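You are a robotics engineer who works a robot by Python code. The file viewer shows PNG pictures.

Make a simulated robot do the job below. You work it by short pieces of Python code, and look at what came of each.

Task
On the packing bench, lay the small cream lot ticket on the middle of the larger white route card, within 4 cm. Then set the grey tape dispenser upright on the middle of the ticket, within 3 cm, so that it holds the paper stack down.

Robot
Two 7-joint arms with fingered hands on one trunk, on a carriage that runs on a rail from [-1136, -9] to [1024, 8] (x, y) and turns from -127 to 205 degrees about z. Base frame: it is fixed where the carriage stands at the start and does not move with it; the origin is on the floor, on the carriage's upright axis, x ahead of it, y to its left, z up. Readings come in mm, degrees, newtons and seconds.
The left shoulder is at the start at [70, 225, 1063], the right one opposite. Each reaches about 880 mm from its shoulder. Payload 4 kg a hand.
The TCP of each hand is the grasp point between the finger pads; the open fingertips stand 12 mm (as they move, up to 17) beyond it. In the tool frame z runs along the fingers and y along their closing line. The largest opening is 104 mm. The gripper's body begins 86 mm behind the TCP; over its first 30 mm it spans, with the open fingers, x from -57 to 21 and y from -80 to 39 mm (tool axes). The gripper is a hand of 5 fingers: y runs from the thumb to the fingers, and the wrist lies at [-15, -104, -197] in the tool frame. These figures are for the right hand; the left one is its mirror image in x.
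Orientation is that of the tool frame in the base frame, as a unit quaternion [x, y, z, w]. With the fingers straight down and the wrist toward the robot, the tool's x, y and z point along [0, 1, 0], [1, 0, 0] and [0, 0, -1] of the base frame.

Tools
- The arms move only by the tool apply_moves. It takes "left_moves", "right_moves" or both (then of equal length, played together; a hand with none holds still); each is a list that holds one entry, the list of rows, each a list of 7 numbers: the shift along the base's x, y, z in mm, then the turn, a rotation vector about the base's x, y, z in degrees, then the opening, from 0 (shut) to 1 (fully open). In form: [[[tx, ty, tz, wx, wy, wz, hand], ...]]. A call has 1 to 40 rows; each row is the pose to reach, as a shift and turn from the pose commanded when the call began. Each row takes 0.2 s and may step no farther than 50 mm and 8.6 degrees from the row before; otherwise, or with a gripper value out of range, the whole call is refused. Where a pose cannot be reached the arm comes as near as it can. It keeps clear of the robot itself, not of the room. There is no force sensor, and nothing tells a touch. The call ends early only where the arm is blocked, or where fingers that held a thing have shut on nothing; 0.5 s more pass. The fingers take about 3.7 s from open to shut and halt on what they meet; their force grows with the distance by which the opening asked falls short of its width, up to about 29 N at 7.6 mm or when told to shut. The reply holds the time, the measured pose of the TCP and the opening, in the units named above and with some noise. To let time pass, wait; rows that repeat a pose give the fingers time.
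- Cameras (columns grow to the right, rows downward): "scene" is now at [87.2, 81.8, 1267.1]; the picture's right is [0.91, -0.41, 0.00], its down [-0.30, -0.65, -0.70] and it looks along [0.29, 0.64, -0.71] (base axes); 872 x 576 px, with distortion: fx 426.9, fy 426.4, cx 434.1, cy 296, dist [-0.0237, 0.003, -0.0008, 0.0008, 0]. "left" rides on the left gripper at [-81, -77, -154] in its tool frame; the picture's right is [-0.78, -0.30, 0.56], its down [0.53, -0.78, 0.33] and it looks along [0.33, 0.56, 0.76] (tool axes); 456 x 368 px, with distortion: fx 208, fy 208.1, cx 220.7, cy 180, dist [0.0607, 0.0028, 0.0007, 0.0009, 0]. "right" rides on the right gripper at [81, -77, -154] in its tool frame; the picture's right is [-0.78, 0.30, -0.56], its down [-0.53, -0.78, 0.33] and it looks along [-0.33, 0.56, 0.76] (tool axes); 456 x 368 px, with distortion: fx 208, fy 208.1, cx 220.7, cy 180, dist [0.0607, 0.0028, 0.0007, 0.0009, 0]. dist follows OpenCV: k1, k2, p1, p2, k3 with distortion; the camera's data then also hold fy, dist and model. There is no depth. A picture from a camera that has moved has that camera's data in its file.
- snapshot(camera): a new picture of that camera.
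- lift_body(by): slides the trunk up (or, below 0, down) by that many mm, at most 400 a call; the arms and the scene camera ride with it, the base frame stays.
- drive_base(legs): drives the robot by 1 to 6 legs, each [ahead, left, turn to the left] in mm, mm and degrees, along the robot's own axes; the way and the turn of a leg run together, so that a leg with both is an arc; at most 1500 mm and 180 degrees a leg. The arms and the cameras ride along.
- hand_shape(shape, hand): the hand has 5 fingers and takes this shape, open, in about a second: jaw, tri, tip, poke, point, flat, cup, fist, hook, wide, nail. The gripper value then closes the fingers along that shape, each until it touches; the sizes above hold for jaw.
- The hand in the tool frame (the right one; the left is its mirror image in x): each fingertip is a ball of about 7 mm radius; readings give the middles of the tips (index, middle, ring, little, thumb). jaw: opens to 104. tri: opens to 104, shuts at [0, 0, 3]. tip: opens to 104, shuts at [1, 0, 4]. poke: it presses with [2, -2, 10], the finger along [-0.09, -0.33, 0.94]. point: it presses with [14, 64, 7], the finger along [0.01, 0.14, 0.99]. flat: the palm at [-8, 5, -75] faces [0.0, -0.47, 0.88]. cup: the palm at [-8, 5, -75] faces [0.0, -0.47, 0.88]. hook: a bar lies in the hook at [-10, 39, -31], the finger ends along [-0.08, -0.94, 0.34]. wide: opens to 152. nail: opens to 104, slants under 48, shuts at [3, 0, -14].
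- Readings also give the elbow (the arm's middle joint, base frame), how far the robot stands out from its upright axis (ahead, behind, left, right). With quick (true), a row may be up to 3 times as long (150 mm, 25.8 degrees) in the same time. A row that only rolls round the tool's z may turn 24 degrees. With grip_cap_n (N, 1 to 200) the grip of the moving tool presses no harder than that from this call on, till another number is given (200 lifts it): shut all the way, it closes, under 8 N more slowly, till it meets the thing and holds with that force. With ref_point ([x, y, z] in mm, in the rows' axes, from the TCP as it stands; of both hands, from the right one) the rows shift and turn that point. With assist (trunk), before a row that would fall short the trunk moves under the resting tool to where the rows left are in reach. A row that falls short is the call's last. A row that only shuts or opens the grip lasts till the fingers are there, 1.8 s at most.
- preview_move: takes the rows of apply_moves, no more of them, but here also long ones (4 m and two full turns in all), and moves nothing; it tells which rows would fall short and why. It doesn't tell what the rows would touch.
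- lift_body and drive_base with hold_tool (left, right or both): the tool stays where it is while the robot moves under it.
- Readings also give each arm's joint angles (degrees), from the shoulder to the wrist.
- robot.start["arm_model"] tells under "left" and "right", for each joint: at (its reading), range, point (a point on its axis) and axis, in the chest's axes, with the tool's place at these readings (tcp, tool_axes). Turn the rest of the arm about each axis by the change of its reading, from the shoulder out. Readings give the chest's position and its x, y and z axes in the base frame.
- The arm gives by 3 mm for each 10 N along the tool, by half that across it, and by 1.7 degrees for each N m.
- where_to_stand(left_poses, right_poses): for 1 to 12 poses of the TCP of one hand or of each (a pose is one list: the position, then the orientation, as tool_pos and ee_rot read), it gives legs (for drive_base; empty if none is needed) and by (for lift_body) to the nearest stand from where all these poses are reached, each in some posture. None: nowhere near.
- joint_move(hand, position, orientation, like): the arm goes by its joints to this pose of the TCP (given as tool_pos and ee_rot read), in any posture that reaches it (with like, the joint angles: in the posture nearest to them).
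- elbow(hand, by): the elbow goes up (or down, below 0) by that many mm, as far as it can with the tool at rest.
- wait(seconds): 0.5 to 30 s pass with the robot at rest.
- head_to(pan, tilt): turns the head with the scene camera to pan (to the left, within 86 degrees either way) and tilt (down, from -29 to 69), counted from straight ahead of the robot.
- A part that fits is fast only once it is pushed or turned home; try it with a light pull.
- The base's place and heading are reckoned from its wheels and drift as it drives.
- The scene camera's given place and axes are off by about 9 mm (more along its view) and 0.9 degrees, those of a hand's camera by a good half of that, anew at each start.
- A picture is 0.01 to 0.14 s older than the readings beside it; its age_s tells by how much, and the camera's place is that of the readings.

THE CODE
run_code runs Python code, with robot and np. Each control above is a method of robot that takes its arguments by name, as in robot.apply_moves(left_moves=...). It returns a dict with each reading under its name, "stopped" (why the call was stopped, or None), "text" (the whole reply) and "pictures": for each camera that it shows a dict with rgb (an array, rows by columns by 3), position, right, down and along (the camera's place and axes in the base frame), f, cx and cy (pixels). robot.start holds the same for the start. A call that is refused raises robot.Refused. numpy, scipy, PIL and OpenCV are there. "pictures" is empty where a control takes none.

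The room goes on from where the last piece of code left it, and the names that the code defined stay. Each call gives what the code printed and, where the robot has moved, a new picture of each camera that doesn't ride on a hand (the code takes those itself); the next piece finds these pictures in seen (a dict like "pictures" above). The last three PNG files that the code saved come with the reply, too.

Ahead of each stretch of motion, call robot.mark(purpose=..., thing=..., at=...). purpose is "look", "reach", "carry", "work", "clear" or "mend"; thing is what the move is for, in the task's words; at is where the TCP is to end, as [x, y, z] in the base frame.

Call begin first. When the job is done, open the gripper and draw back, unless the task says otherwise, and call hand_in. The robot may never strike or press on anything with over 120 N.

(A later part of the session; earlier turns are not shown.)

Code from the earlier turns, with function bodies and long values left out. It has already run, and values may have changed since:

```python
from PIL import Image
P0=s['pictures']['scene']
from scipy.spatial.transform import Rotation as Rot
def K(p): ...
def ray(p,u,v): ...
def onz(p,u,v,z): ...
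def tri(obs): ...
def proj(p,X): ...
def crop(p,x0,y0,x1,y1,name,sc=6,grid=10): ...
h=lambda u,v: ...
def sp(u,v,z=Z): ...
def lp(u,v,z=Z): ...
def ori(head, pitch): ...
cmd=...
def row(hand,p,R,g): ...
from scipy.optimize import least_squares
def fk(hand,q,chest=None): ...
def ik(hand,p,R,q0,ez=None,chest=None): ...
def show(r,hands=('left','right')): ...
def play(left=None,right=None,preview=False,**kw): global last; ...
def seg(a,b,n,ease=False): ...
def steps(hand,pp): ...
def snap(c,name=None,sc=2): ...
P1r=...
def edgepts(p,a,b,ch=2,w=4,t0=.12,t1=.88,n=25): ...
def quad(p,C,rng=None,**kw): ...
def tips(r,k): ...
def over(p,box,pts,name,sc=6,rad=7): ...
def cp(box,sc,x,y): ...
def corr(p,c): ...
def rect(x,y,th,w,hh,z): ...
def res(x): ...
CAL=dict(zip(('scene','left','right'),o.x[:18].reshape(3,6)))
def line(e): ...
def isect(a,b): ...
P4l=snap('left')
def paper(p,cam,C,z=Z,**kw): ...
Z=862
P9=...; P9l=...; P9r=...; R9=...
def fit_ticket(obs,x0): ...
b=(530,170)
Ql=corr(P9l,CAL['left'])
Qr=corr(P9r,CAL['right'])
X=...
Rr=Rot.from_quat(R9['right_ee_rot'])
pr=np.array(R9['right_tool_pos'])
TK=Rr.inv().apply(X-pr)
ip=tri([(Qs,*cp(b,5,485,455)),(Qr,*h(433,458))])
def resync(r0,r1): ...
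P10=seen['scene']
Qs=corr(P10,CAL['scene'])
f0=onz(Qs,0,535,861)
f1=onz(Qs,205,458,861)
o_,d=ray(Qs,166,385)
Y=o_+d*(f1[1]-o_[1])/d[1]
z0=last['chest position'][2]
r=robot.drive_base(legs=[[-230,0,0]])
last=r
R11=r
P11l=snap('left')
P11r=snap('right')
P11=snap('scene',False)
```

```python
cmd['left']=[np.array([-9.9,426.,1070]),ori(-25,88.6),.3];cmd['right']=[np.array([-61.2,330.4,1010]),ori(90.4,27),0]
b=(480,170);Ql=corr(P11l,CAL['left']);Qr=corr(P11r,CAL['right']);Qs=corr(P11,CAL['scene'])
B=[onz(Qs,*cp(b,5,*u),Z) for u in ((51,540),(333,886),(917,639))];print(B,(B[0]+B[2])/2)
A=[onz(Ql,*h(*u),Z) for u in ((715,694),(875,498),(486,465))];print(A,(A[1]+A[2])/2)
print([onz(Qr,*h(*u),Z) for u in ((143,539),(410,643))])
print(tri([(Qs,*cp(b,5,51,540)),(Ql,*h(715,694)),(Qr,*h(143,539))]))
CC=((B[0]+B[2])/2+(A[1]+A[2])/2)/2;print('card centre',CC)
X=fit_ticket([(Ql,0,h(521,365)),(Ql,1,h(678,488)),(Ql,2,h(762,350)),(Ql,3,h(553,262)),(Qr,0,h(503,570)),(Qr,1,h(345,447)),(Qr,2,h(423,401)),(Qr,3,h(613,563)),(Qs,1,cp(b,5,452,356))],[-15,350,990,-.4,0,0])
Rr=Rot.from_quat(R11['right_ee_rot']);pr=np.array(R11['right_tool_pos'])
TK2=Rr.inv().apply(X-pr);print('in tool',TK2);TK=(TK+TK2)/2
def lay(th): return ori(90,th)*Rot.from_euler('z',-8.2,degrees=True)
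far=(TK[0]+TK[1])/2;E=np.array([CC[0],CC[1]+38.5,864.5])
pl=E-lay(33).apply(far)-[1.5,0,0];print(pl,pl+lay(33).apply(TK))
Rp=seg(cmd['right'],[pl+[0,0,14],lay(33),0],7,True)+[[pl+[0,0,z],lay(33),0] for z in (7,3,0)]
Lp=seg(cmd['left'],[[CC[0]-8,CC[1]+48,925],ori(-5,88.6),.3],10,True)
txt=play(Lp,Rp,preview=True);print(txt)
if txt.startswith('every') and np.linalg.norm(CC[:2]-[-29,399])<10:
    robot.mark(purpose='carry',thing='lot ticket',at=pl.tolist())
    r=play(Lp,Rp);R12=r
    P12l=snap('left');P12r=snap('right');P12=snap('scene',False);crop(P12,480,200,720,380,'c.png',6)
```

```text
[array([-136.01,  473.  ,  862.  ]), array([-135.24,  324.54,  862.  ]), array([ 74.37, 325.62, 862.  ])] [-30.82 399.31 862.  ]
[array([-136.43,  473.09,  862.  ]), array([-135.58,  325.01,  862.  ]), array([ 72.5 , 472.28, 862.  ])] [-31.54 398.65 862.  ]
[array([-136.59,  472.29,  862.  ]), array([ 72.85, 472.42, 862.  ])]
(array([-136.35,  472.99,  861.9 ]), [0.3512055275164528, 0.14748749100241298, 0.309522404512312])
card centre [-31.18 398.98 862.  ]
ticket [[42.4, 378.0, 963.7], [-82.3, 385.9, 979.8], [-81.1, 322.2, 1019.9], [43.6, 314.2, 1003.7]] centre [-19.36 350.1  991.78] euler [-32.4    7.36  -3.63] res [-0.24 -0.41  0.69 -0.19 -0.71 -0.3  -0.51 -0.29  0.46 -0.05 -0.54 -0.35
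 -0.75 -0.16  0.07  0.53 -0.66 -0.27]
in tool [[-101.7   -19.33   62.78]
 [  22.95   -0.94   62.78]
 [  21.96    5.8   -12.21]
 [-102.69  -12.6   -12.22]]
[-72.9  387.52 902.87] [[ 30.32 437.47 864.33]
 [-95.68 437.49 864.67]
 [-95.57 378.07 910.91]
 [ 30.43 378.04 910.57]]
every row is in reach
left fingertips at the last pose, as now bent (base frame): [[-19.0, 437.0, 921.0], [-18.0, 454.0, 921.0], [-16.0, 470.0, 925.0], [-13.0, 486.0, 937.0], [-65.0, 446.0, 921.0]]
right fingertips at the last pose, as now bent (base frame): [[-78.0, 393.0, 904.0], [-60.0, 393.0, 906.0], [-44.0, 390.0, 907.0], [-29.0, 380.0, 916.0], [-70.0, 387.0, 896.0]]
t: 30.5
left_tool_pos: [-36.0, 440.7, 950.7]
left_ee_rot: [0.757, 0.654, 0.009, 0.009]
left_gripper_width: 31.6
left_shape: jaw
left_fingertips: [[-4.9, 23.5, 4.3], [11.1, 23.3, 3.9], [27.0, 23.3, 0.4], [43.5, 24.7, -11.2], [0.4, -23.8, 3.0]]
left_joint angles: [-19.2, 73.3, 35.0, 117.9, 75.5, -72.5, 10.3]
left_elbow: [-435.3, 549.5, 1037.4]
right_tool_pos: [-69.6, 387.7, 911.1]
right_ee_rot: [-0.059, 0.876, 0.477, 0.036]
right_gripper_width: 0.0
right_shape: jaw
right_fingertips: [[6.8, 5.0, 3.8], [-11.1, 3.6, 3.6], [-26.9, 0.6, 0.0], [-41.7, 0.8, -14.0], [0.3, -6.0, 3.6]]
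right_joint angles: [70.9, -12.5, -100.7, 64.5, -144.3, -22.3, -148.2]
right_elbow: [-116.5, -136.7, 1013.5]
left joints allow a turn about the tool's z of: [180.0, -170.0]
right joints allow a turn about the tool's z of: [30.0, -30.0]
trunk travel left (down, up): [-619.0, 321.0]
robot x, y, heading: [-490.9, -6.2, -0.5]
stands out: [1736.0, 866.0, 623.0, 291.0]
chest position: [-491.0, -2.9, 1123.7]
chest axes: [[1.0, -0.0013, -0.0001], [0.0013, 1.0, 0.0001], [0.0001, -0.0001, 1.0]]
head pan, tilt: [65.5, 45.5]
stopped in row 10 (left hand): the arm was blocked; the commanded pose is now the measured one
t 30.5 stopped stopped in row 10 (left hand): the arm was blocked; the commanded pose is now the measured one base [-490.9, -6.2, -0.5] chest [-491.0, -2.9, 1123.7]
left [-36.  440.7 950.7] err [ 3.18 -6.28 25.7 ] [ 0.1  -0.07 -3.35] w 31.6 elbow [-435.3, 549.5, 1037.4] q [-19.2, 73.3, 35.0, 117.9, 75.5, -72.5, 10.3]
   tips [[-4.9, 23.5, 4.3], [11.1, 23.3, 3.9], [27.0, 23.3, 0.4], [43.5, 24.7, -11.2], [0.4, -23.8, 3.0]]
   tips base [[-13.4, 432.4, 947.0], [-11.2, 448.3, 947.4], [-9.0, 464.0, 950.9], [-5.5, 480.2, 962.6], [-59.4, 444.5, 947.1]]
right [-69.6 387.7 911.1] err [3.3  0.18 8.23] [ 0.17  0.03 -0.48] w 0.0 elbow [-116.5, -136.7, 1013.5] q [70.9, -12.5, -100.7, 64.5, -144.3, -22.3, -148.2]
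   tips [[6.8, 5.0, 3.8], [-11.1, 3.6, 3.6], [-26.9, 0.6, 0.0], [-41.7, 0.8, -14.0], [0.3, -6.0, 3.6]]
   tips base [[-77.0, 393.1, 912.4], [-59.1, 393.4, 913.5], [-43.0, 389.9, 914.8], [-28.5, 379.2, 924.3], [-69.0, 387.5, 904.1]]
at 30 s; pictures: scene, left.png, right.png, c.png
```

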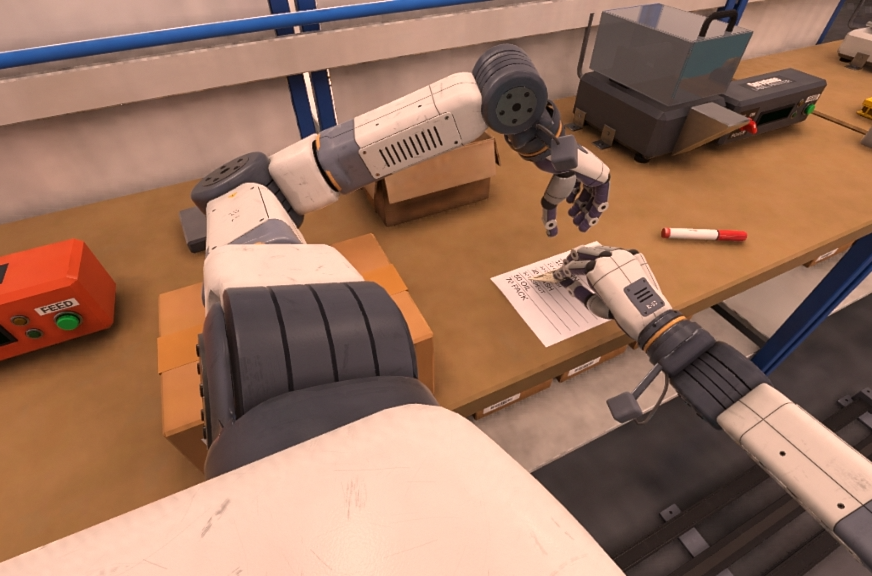

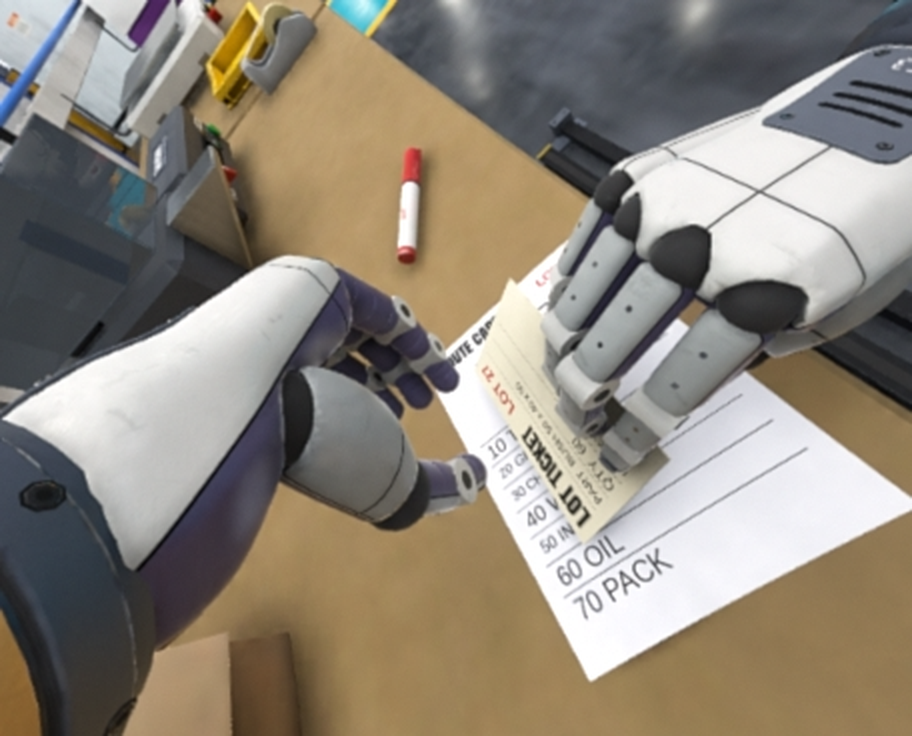

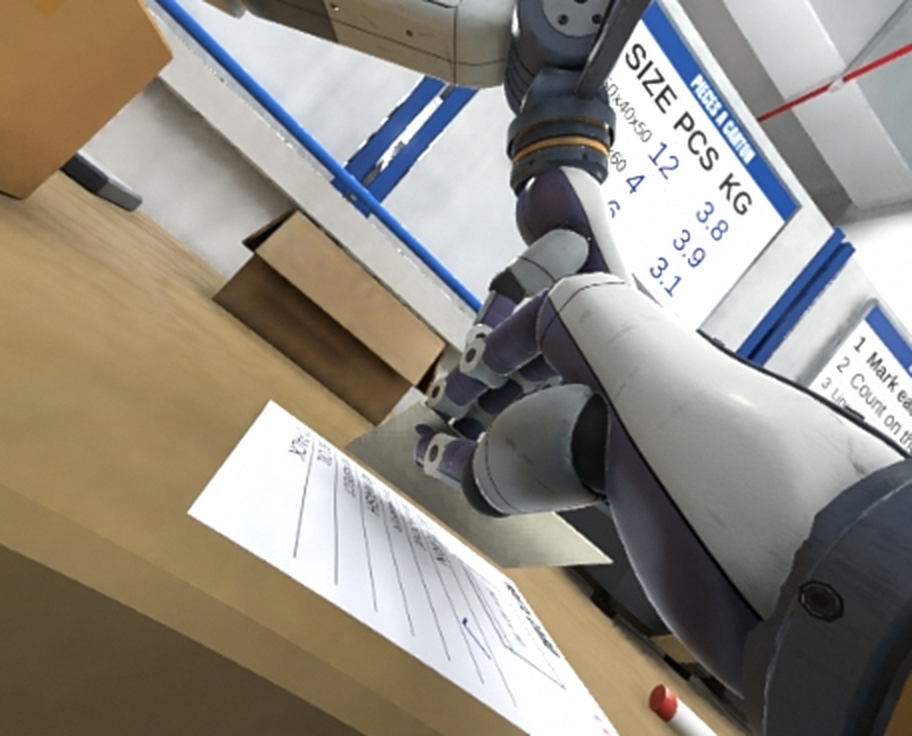

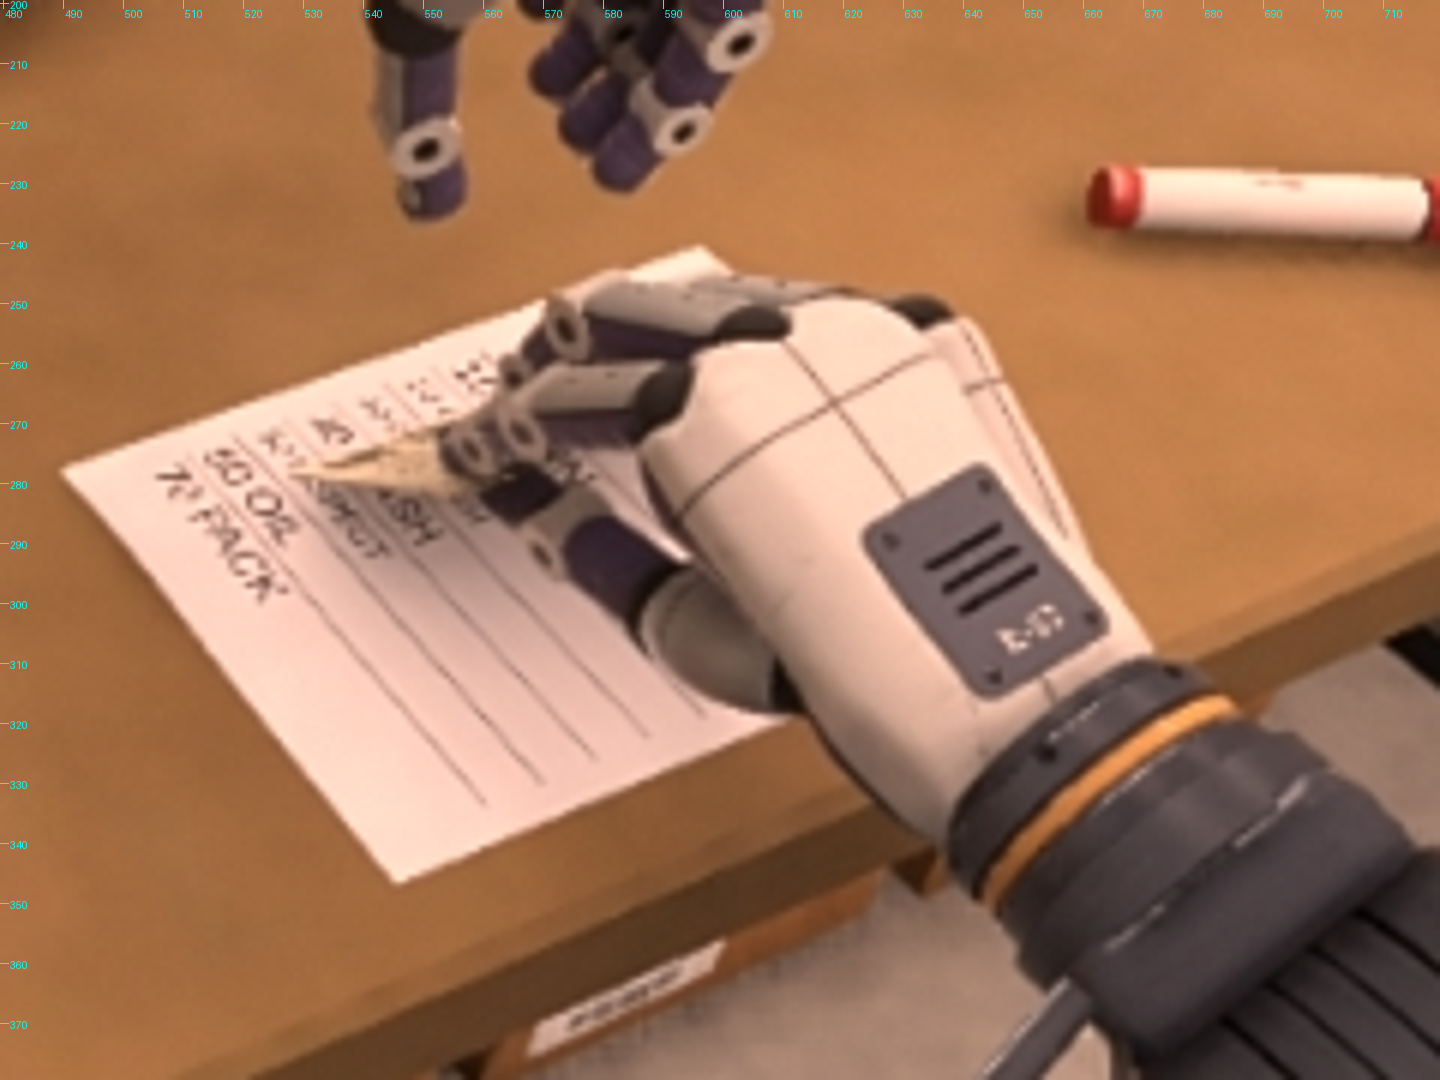

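```python
def sync(r,hands=('left','right')):
    for k in hands: cmd[k]=[np.array(r[k+'_tool_pos'],float),Rot.from_quat(r[k+'_ee_rot']),cmd[k][2]]
sync(R12)
Image.fromarray(np.concatenate([P11['rgb'][200:490,130:460],P12['rgb'][200:490,130:460]],1)).resize((1320,580),Image.LANCZOS).save('a.png')
q=np.array(R11['left_joint angles'])
for x in Lp:
    q,e=ik('left',x[0],x[1],q)
print('model',q,fk('left',q)[2][3])
robot.mark(purpose='mend',thing='left elbow clear of the carton',at=cmd['left'][0].tolist())
r=robot.elbow(hand='left',by=170);last=r;show(r);R13=r
q=np.array(r['left_joint angles'])
for x in seg(cmd['left'],[[-45,430,876],ori(-8,88.6),.3],6):
    q,e=ik('left',x[0],x[1],q);print('model',q,fk('left',q)[2][3])
```

```text
model [-20.36  70.1   33.47 118.82  70.39 -71.48  12.74] [-442.01  545.52 1019.13]
t 32.2 stopped None base [-490.8, -6.2, -0.5] chest [-491.1, -2.8, 1124.2]
left [-36.2 440.7 950.5] err [-0.2  0.  -0.2] [0. 0. 0.] w 31.6 elbow [-449.0, 560.9, 1101.9] q [-63.9, 81.1, 70.6, 117.9, 81.4, -59.8, 13.1]
   tips [[-4.9, 23.5, 4.3], [11.1, 23.3, 3.9], [27.0, 23.3, 0.4], [43.5, 24.7, -11.2], [0.4, -23.8, 3.0]]
   tips base [[-13.6, 432.4, 946.8], [-11.4, 448.3, 947.2], [-9.2, 464.0, 950.7], [-5.7, 480.2, 962.4], [-59.6, 444.5, 946.9]]
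right [-69.7 387.8 911.1] err [-0.1  0.1  0. ] [0. 0. 0.] w 0.0 elbow [-116.5, -136.7, 1013.5] q [70.8, -12.6, -100.7, 64.4, -144.3, -22.3, -148.2]
   tips [[6.8, 5.0, 3.8], [-11.1, 3.6, 3.6], [-26.9, 0.6, 0.0], [-41.7, 0.8, -14.0], [0.3, -6.0, 3.6]]
   tips base [[-77.1, 393.2, 912.4], [-59.2, 393.5, 913.5], [-43.1, 390.0, 914.8], [-28.6, 379.3, 924.3], [-69.1, 387.6, 904.1]]
model [-64.86  81.02  69.23 118.63  79.77 -57.91  14.12] [-449.43  560.91 1103.06]
model [-65.8   80.72  67.85 119.13  78.29 -55.96  14.86] [-451.35  560.7  1102.33]
model [-66.    80.46  65.77 119.55  76.68 -54.11  15.64] [-452.8   560.49 1101.09]
model [-66.    80.28  63.49 119.88  74.98 -52.27  16.5 ] [-453.82  560.3  1099.85]
model [-66.    80.18  61.17 120.11  73.21 -50.42  17.46] [-454.4   560.17 1098.81]
model [-66.    80.18  58.81 120.26  71.35 -48.53  18.52] [-454.49  560.1  1097.99]
at 32 s; pictures: scene, a.png
```

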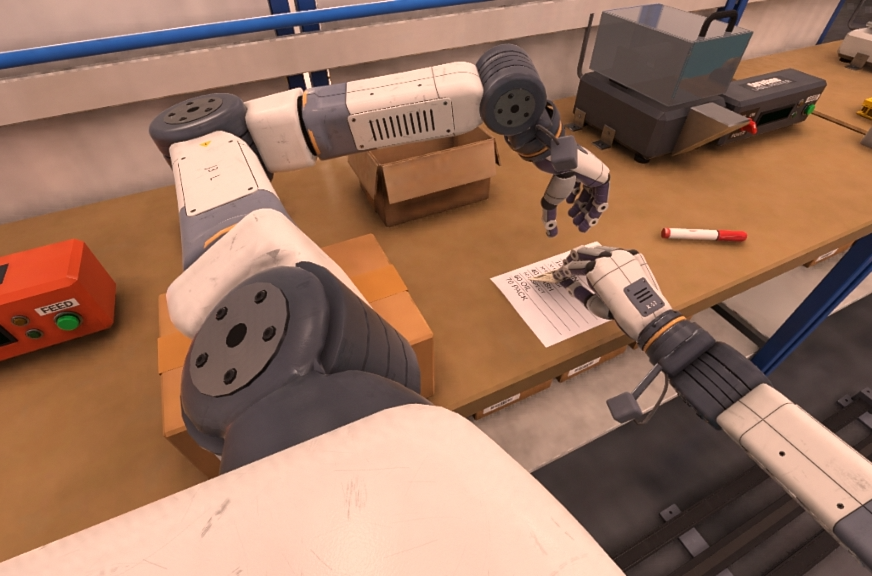

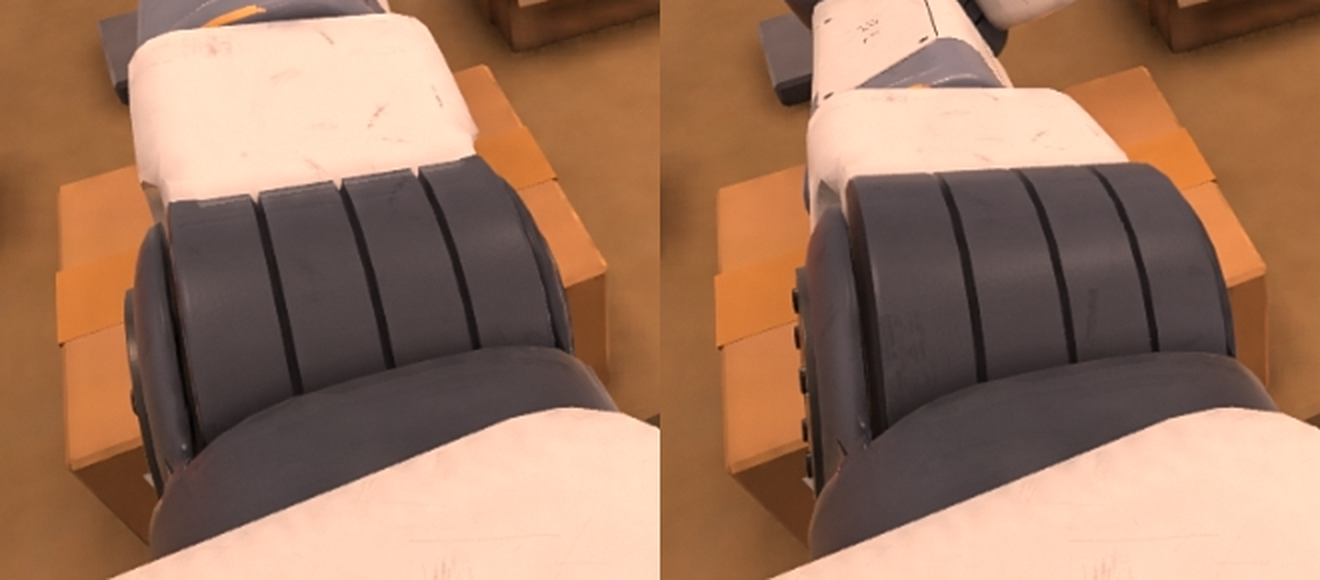

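```python
def sim(hand,pp,q=None,chest=None,every=1):
    q=np.array(last[hand+'_joint angles']) if q is None else q;zs=[]
    for x in pp:
        q,e=ik(hand,x[0],x[1],q,chest=chest);zs.append(round(fk(hand,q,chest)[2][3][2]))
    print('  elbow z',zs,'q',q.round(0),'err',round(e,1),'elbow',fk(hand,q,chest)[2][3]);return q
def ikj1(p,R,j1,q0,chest=None):
    def f(x):
        P,Q,pts=fk('left',np.r_[j1,x],chest);return np.r_[P-p,(Q*R.inv()).as_rotvec()*300]
    o=least_squares(f,q0[1:]);q=np.r_[j1,o.x];return q,fk('left',q,chest)[2][3]
for hd in (-8,-25,-40,-55):
    print(hd);tg=[np.array([-60,440,876.]),ori(hd,88.6),.3]
    q=sim('left',seg(cmd['left'],tg,8))
    out=[]
    for j1 in (-65,-55,-45,-35,-25):
        q,e=ikj1(tg[0],tg[1],j1,q);out.append((j1,round(e[2])))
    print('  ',out)
```

```text
-8
  elbow z [1102, 1101, 1099, 1097, 1095, 1093, 1091, 1090] q [-66.  76.  60. 121.  73. -50.  15.] err 0.0 elbow [-474.19  556.8  1089.57]
   [(-65, 1088), (-55, 1071), (-45, 1049), (-35, 1021), (-25, 982)]
-25
  elbow z [1102, 1101, 1099, 1098, 1096, 1095, 1094, 1093] q [-66.  78.  60. 115.  92. -49. -15.] err 0.0 elbow [-467.16  558.16 1092.83]
   [(-65, 1091), (-55, 1076), (-45, 1057), (-35, 1031), (-25, 996)]
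-40
  elbow z [1102, 1101, 1100, 1099, 1099, 1099, 1099, 1100] q [-66.  81.  60. 109. 107. -53. -38.] err 0.0 elbow [-450.97  560.57 1099.89]
   [(-65, 1099), (-55, 1087), (-45, 1072), (-35, 1051), (-25, 1022)]
-55
  elbow z [1102, 1101, 1101, 1102, 1103, 1104, 1107, 1110] q [-66.  85.  59. 102. 118. -59. -58.] err 0.0 elbow [-427.68  562.39 1109.88]
   [(-65, 1109), (-55, 1103), (-45, 1094), (-35, 1082), (-25, 1062)]
at 32 s; pictures: none, as the robot has not moved
```

```python
ye=CC[1]+38.5
p1=np.array([-71.3,387.7,901.8])
def thumb_pose(al,th,g=.14):
    a=np.radians(al);c=np.array([-70,ye-60*np.cos(a)-7.5*np.sin(a),862.3+60*np.sin(a)-7.5*np.cos(a)])
    return [c-lay(th).apply([0.3,-8-g*52,3]),lay(th),g]
for al,th in ((30,33),(26,35),(22,37),(19,39),(17,40)): print(thumb_pose(al,th)[0])
Rp=[[p1+[.8,0,4.5],lay(33),0],[p1+[0,0,1.5],lay(33),0],[p1,lay(33),0],[p1,lay(33),.14]]+[thumb_pose(*x) for x in ((28,34),(25,35.5),(22,37),(19,39),(17,40))]
Lp=seg(cmd['left'],[[-58,446,900],ori(-45,88.6),.3],9,True)
sim('left',Lp);sim('right',Rp)
txt=play(Lp,Rp,preview=True);print(txt)
if txt.startswith('every'):
    robot.mark(purpose='carry',thing='lot ticket',at=Rp[-1][0].tolist())
    r=play(Lp,Rp);R14=r
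    P14l=snap('left');P14r=snap('right');P14=snap('scene',False);crop(P14,480,200,720,380,'c.png',6)
```

```text
[-71.88 387.51 900.16]
[-71.88 386.51 896.01]
[-71.88 385.77 891.74]
[-71.88 385.52 888.42]
[-71.88 385.36 886.22]
  elbow z [1103, 1102, 1101, 1100, 1100, 1101, 1101, 1102, 1103] q [-65.  82.  63. 106. 112. -59. -44.] err 0.0 elbow [-443.98  561.33 1103.2 ]
  elbow z [1013, 1011, 1010, 1010, 1012, 1017, 1022, 1030, 1033] q [  75.  -14. -106.   64. -144.  -19. -143.] err 0.0 elbow [-108.15 -128.99 1033.19]
every row is in reach
left fingertips at the last pose, as now bent (base frame): [[-46.0, 425.0, 897.0], [-34.0, 438.0, 897.0], [-23.0, 449.0, 901.0], [-10.0, 459.0, 913.0], [-74.0, 462.0, 897.0]]
right fingertips at the last pose, as now bent (base frame): [[-80.0, 390.0, 887.0], [-62.0, 392.0, 888.0], [-46.0, 388.0, 890.0], [-31.0, 379.0, 900.0], [-73.0, 383.0, 880.0]]
t 34.4 stopped None base [-490.8, -6.2, -0.5] chest [-490.9, -2.7, 1124.2]
left [-58.4 446.4 900.1] err [-0.4  0.4  0.1] [-0.27 -0.15  0.03] w 31.6 elbow [-445.8, 558.1, 1079.8] q [-43.5, 79.2, 45.4, 105.4, 107.9, -63.4, -42.6]
   tips [[-4.9, 23.5, 4.3], [11.1, 23.3, 3.9], [27.0, 23.3, 0.4], [43.5, 24.7, -11.2], [0.4, -23.8, 3.0]]
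   tips base [[-45.2, 426.2, 896.5], [-34.0, 437.7, 896.9], [-22.8, 449.0, 900.4], [-10.4, 460.0, 912.0], [-74.9, 463.4, 896.4]]
right [-72.8 386.1 886.6] err [-0.92  0.74  0.38] [-0.06 -0.04  0.13] w 14.8 elbow [-107.7, -128.7, 1034.9] q [74.8, -14.0, -106.1, 63.9, -144.0, -19.6, -143.2]
   tips [[6.1, 14.3, 4.2], [-11.1, 14.2, 4.0], [-28.0, 15.1, 0.1], [-41.8, 17.1, -11.3], [0.2, -15.2, 2.6]]
   tips base [[-80.9, 397.8, 894.1], [-63.9, 399.2, 896.0], [-47.3, 398.4, 901.0], [-33.9, 392.3, 911.4], [-70.8, 378.4, 873.4]]
at 34 s; pictures: scene, left.png, right.png, c.png
```

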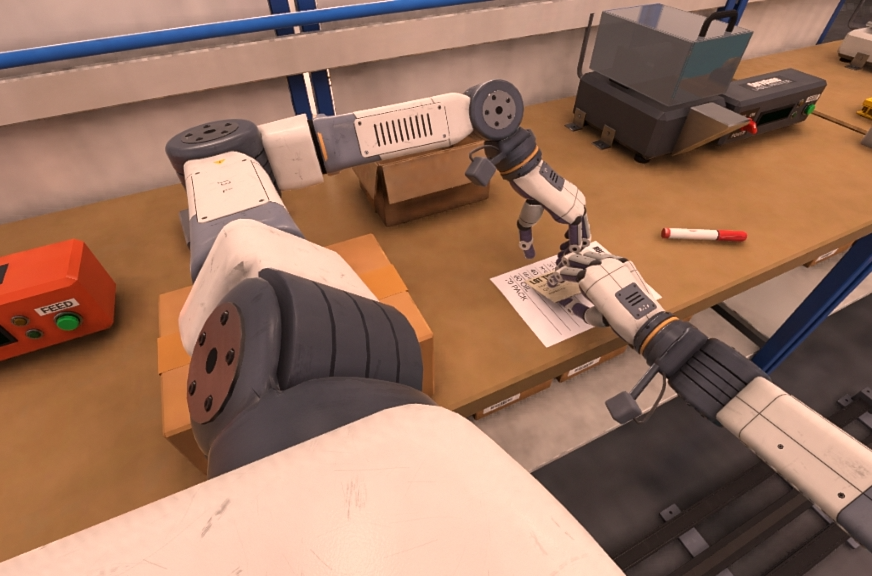

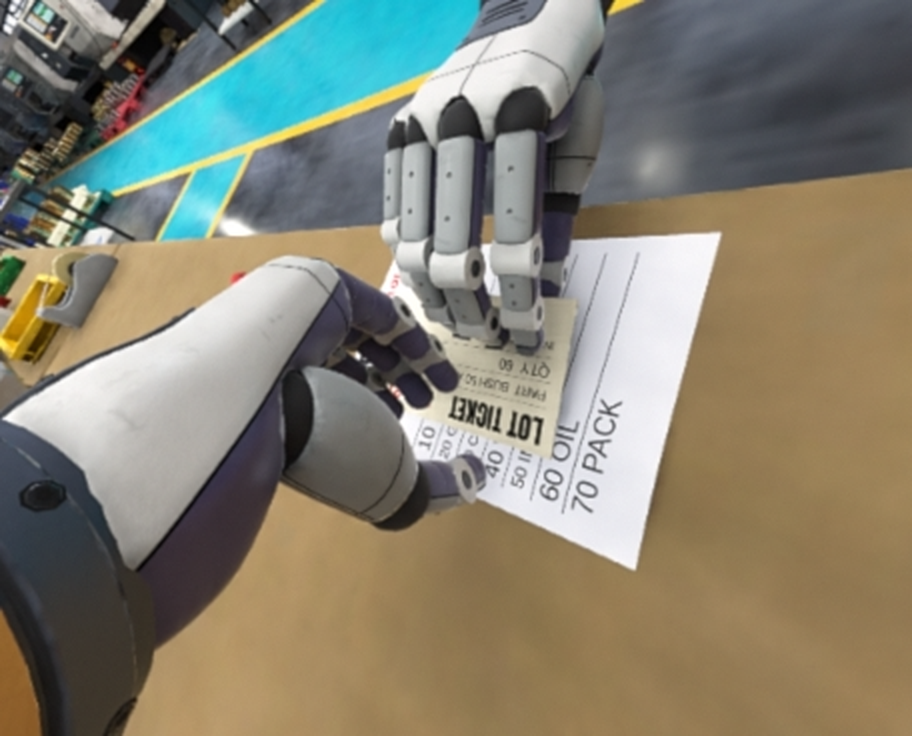

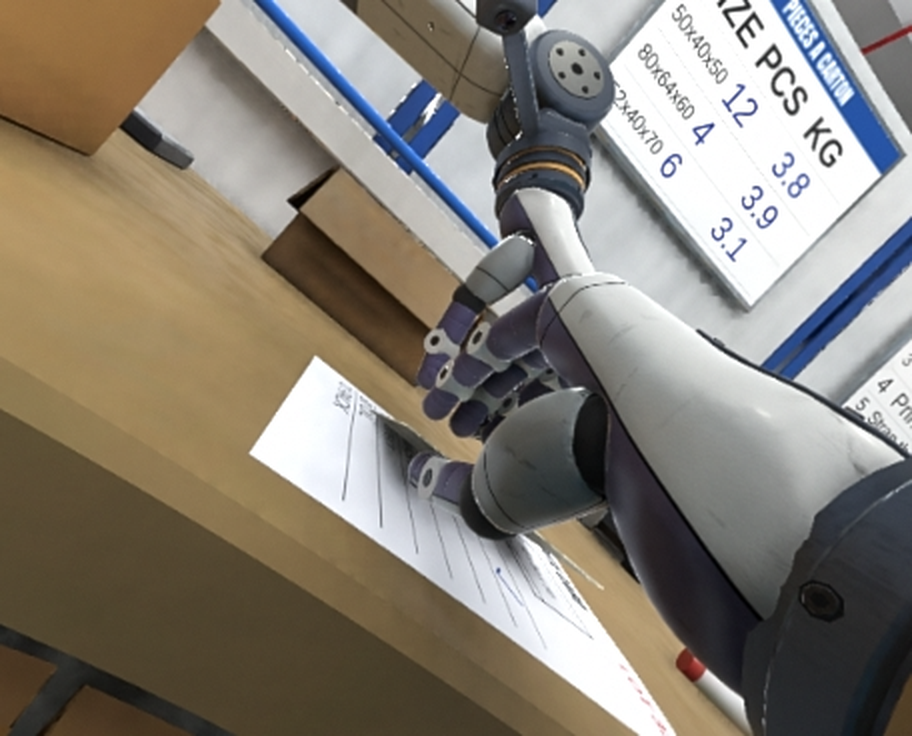

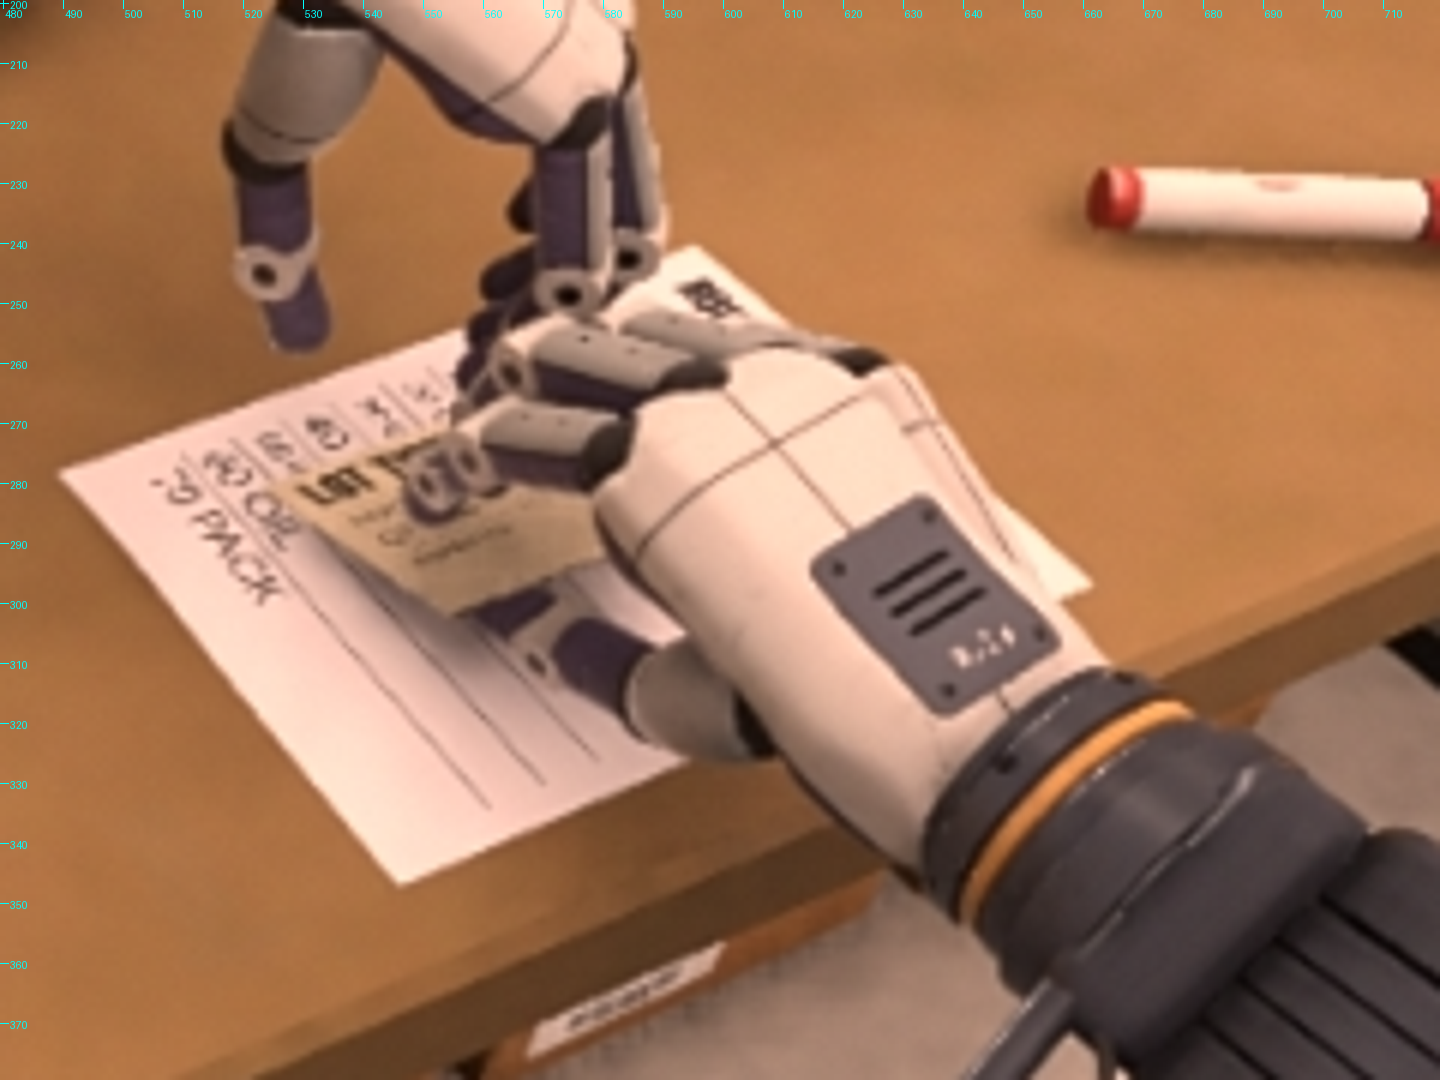

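```python
b=(480,200);Ql=corr(P14l,CAL['left']);Qr=corr(P14r,CAL['right']);Qs=corr(P14,CAL['scene'])
X14=fit_ticket([(Ql,1,h(551,458)),(Ql,2,h(578,300)),(Qr,1,h(371,411)),(Qr,3,h(605,589)),(Qs,1,cp(b,6,268,485)),(Qs,2,cp(b,6,444,617))],[-31,400,872,-.3,0,0])
crop(P14l,190,120,320,260,'a.png',8);over(Qr,(170,180,320,310),tips(R14,'right'),'b.png',8)
print([onz(Ql,*h(*u),Z) for u in ((636,570),(721,232))])
```

```text
ticket [[32.6, 445.0, 859.6], [-93.3, 443.8, 861.7], [-92.3, 372.0, 884.2], [33.7, 373.2, 882.1]] centre [-29.82 408.49 871.91] euler [-17.38   0.94   0.54] res [-0.1   1.06 -0.   -0.17  0.59 -0.39  0.54  0.28 -1.15  1.39  0.77  0.07]
[array([-137.2 ,  471.97,  862.  ]), array([-134.64,  324.67,  862.  ])]
at 34 s; pictures: a.png, b.png
```

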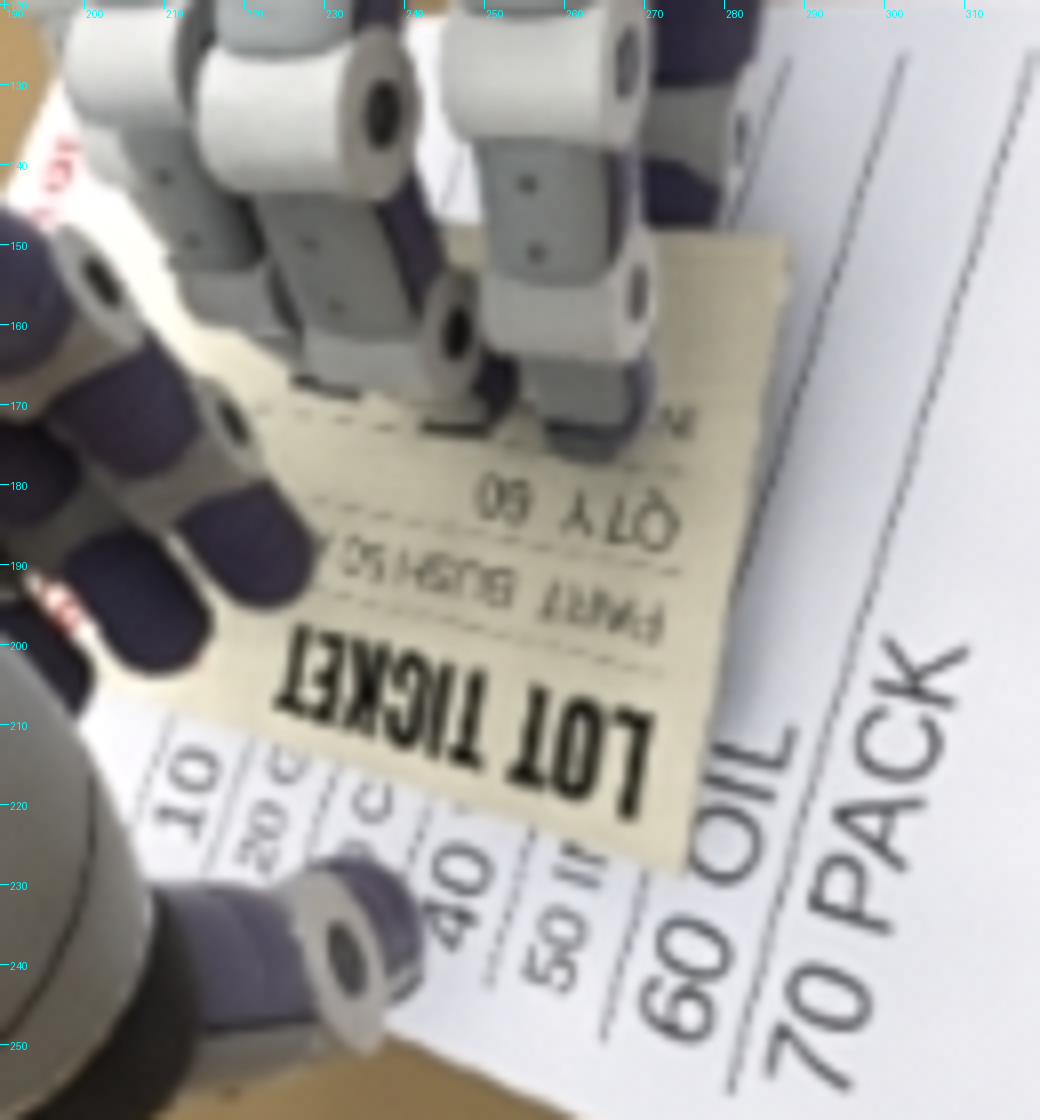

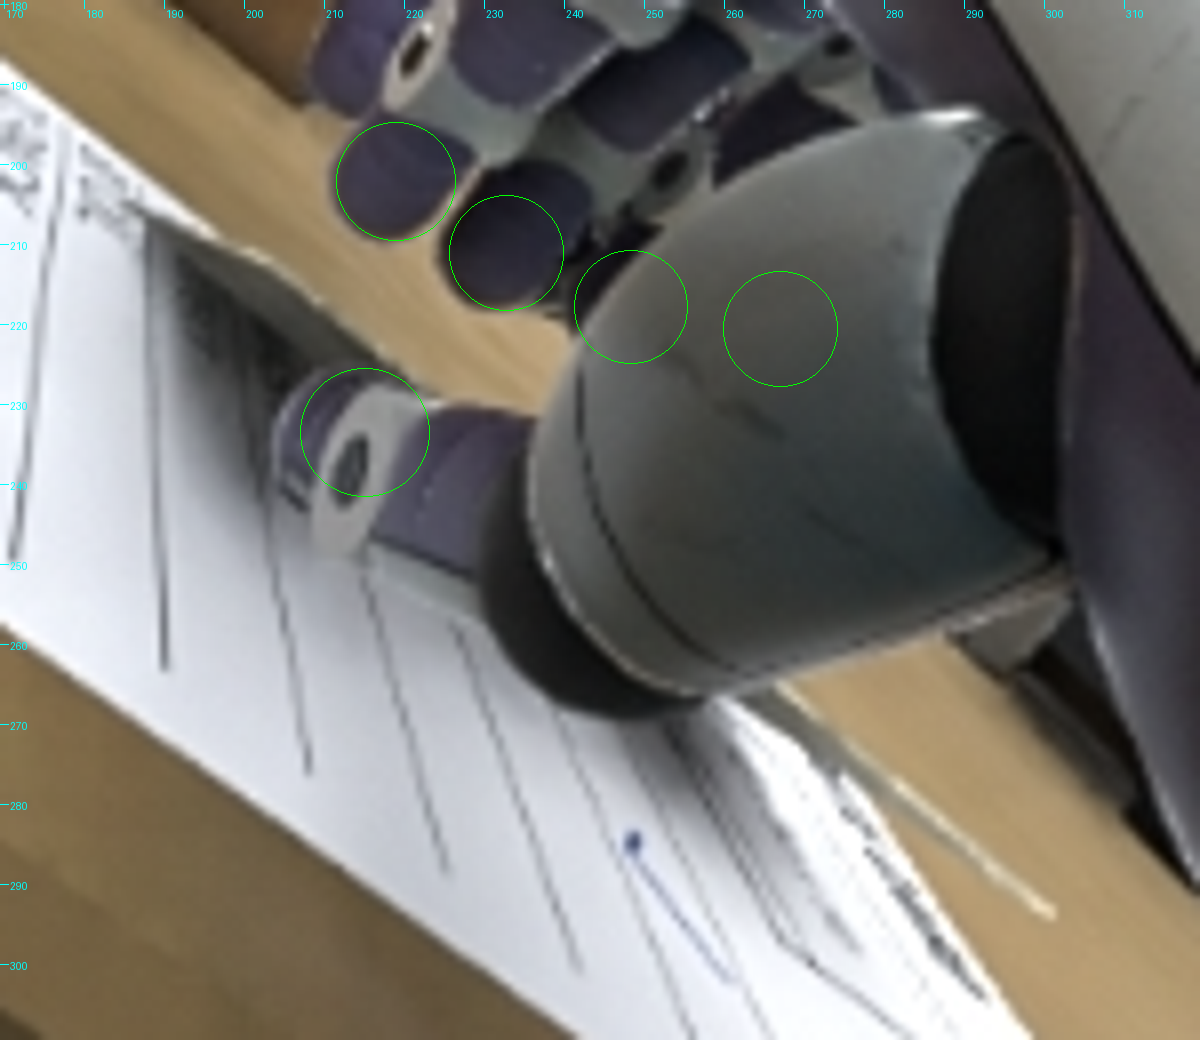

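```python
crop(P4l,70,45,160,135,'a.png',11);crop(P1r,265,280,365,360,'b.png',11);crop(P0right,0,0,120,70,'c.png',9)
b=(700,110);Qs=corr(P0,CAL['scene'])
print([onz(Qs,*cp(b,7,*u),861) for u in ((185,395),(715,685),(850,635))])
Q=corr(P4l,CAL['left']);print([onz(Q,*h(*u),861) for u in ((215,253),(293,156))])
Q=corr(P0left,CAL['left']);print(onz(Q,222.5,79.5,861),onz(Q,262,44,861))
Q=corr(P0right,CAL['right']);print([onz(Q,*h(*u),861) for u in ((126,77),(168,58),(20,2))])
print('tray',[onz(Qs,*cp(b,7,*u),865) for u in ((268,110),(890,380))])
```

```text
[array([859.27, 496.47, 861.  ]), array([859.81, 350.79, 861.  ]), array([909.05, 350.28, 861.  ])]
[array([852.8, 492.5, 861. ]), array([849.1 , 356.36, 861.  ])]
[860.7  493.06 861.  ] [856.6  351.75 861.  ]
[array([858.75, 352.35, 861.  ]), array([906.31, 349.57, 861.  ]), array([854.6, 418.4, 861. ])]
tray [array([1016.65,  599.21,  865.  ]), array([1028.  ,  418.33,  865.  ])]
at 34 s; pictures: a.png, b.png, c.png
```

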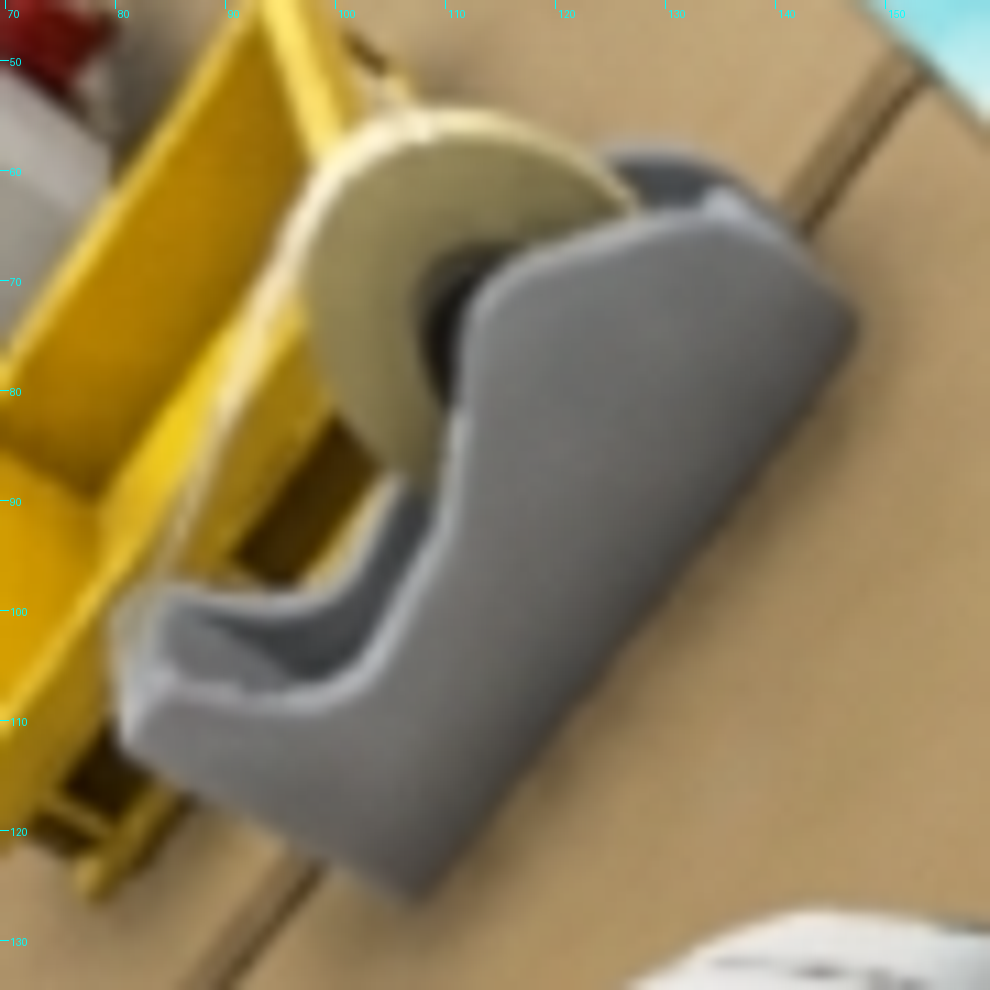

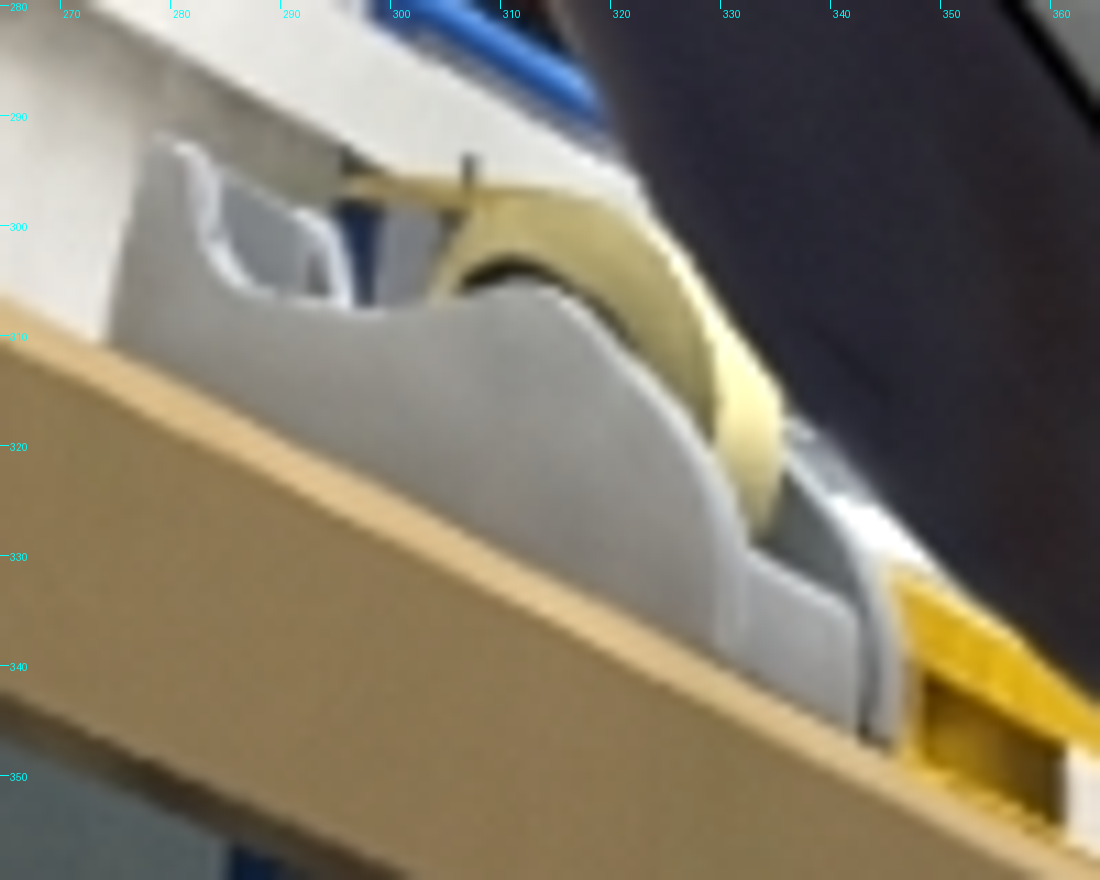

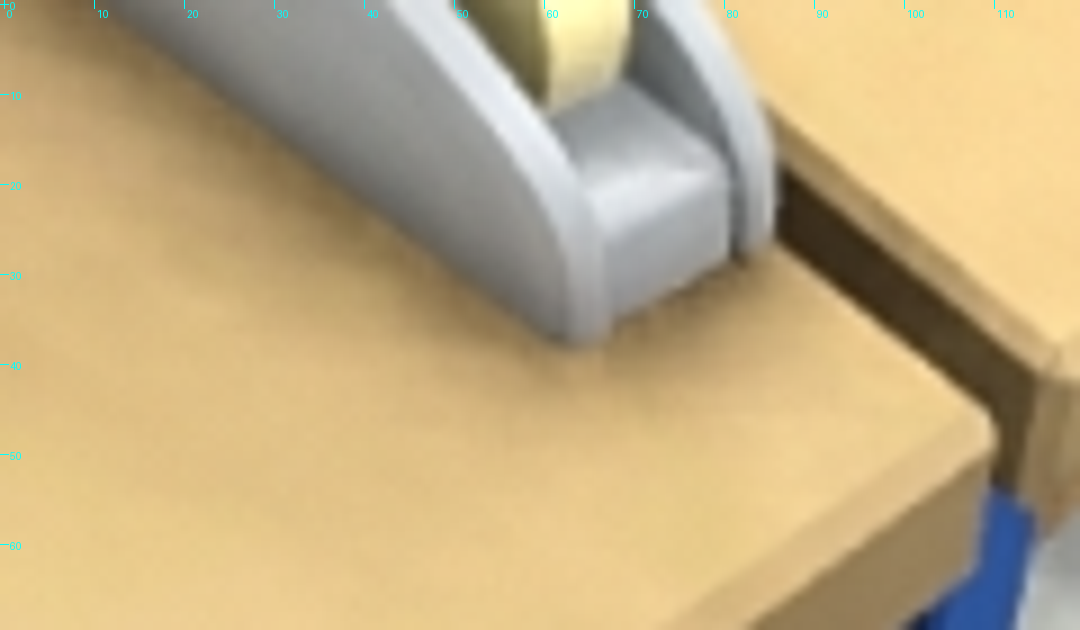

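```python
RL=ori(-55,88.6);pL=np.array([-57.5,454,875.5])
Lp=[[np.array([-58,450,893.]),ori(-50,88.6),.3],[pL+[0,-1,9],ori(-54,88.6),.3],[pL+[0,0,4],RL,.3],[pL+[0,0,1],RL,.3],[pL,RL,.3]]
c0=cmd['right']
Rp=[[c0[0]+[0,0,-d],c0[1],.14] for d in (.3,.6,.9,1.2,1.2)]
for d in (1,4,7,10,13,16,20,27,36):
    Rp.append([c0[0]+[0,-d,-1.2+max(0,d-20)*.4],c0[1],.14]);Lp.append([pL,RL,.3])
sim('left',Lp)
txt=play(Lp,Rp,preview=True);print(txt)
if txt.startswith('every'):
    robot.mark(purpose='clear',thing='lot ticket',at=Rp[-1][0].tolist())
    r=play(Lp,Rp);R15=r
    P15l=snap('left');P15r=snap('right');P15=snap('scene',False);crop(P15,480,200,720,380,'c.png',6)
```

```text
elbow z [1086, 1093, 1095, 1095, 1095, 1095, 1095, 1095, 1095, 1095, 1095, 1095, 1095, 1095] q [-44.  84.  39.  99. 117. -63. -59.] err 0.0 elbow [-427.38  561.57 1095.38]
every row is in reach
left fingertips at the last pose, as now bent (base frame): [[-49.0, 432.0, 872.0], [-35.0, 441.0, 872.0], [-22.0, 451.0, 876.0], [-8.0, 458.0, 889.0], [-71.0, 473.0, 872.0]]
right fingertips at the last pose, as now bent (base frame): [[-81.0, 361.0, 900.0], [-64.0, 362.0, 901.0], [-47.0, 361.0, 906.0], [-34.0, 354.0, 917.0], [-71.0, 342.0, 878.0]]
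t 37.6 stopped None base [-490.9, -6.2, -0.5] chest [-491.0, -2.7, 1124.2]
left [-57.9 452.7 874.5] err [-0.4 -1.3 -1. ] [-0.36 -0.15  0.17] w 30.3 elbow [-426.4, 561.6, 1092.6] q [-43.1, 83.2, 38.5, 99.0, 116.9, -63.1, -59.0]
   tips [[-6.1, 21.8, 3.8], [11.1, 23.3, 3.9], [27.0, 23.3, 0.4], [43.5, 24.7, -11.2], [0.4, -23.8, 3.0]]
   tips base [[-50.3, 431.3, 871.4], [-35.3, 440.0, 871.3], [-22.4, 449.2, 874.8], [-8.3, 457.9, 886.4], [-71.2, 472.3, 870.8]]
right [-71.4 348.4 893.2] err [ 0.48 -0.96  1.78] [ 0.09 -0.08  0.25] w 14.2 elbow [-100.0, -167.6, 1035.2] q [75.3, -7.0, -104.6, 72.7, -144.1, -17.6, -145.0]
   tips [[6.1, 14.3, 4.2], [-11.1, 14.2, 4.0], [-28.0, 15.1, 0.1], [-41.8, 17.1, -11.3], [0.2, -15.2, 2.6]]
   tips base [[-79.5, 360.1, 900.7], [-62.5, 361.5, 902.6], [-45.9, 360.7, 907.7], [-32.5, 354.6, 918.1], [-69.4, 340.7, 880.0]]
at 38 s; pictures: scene, left.png, right.png, c.png
```

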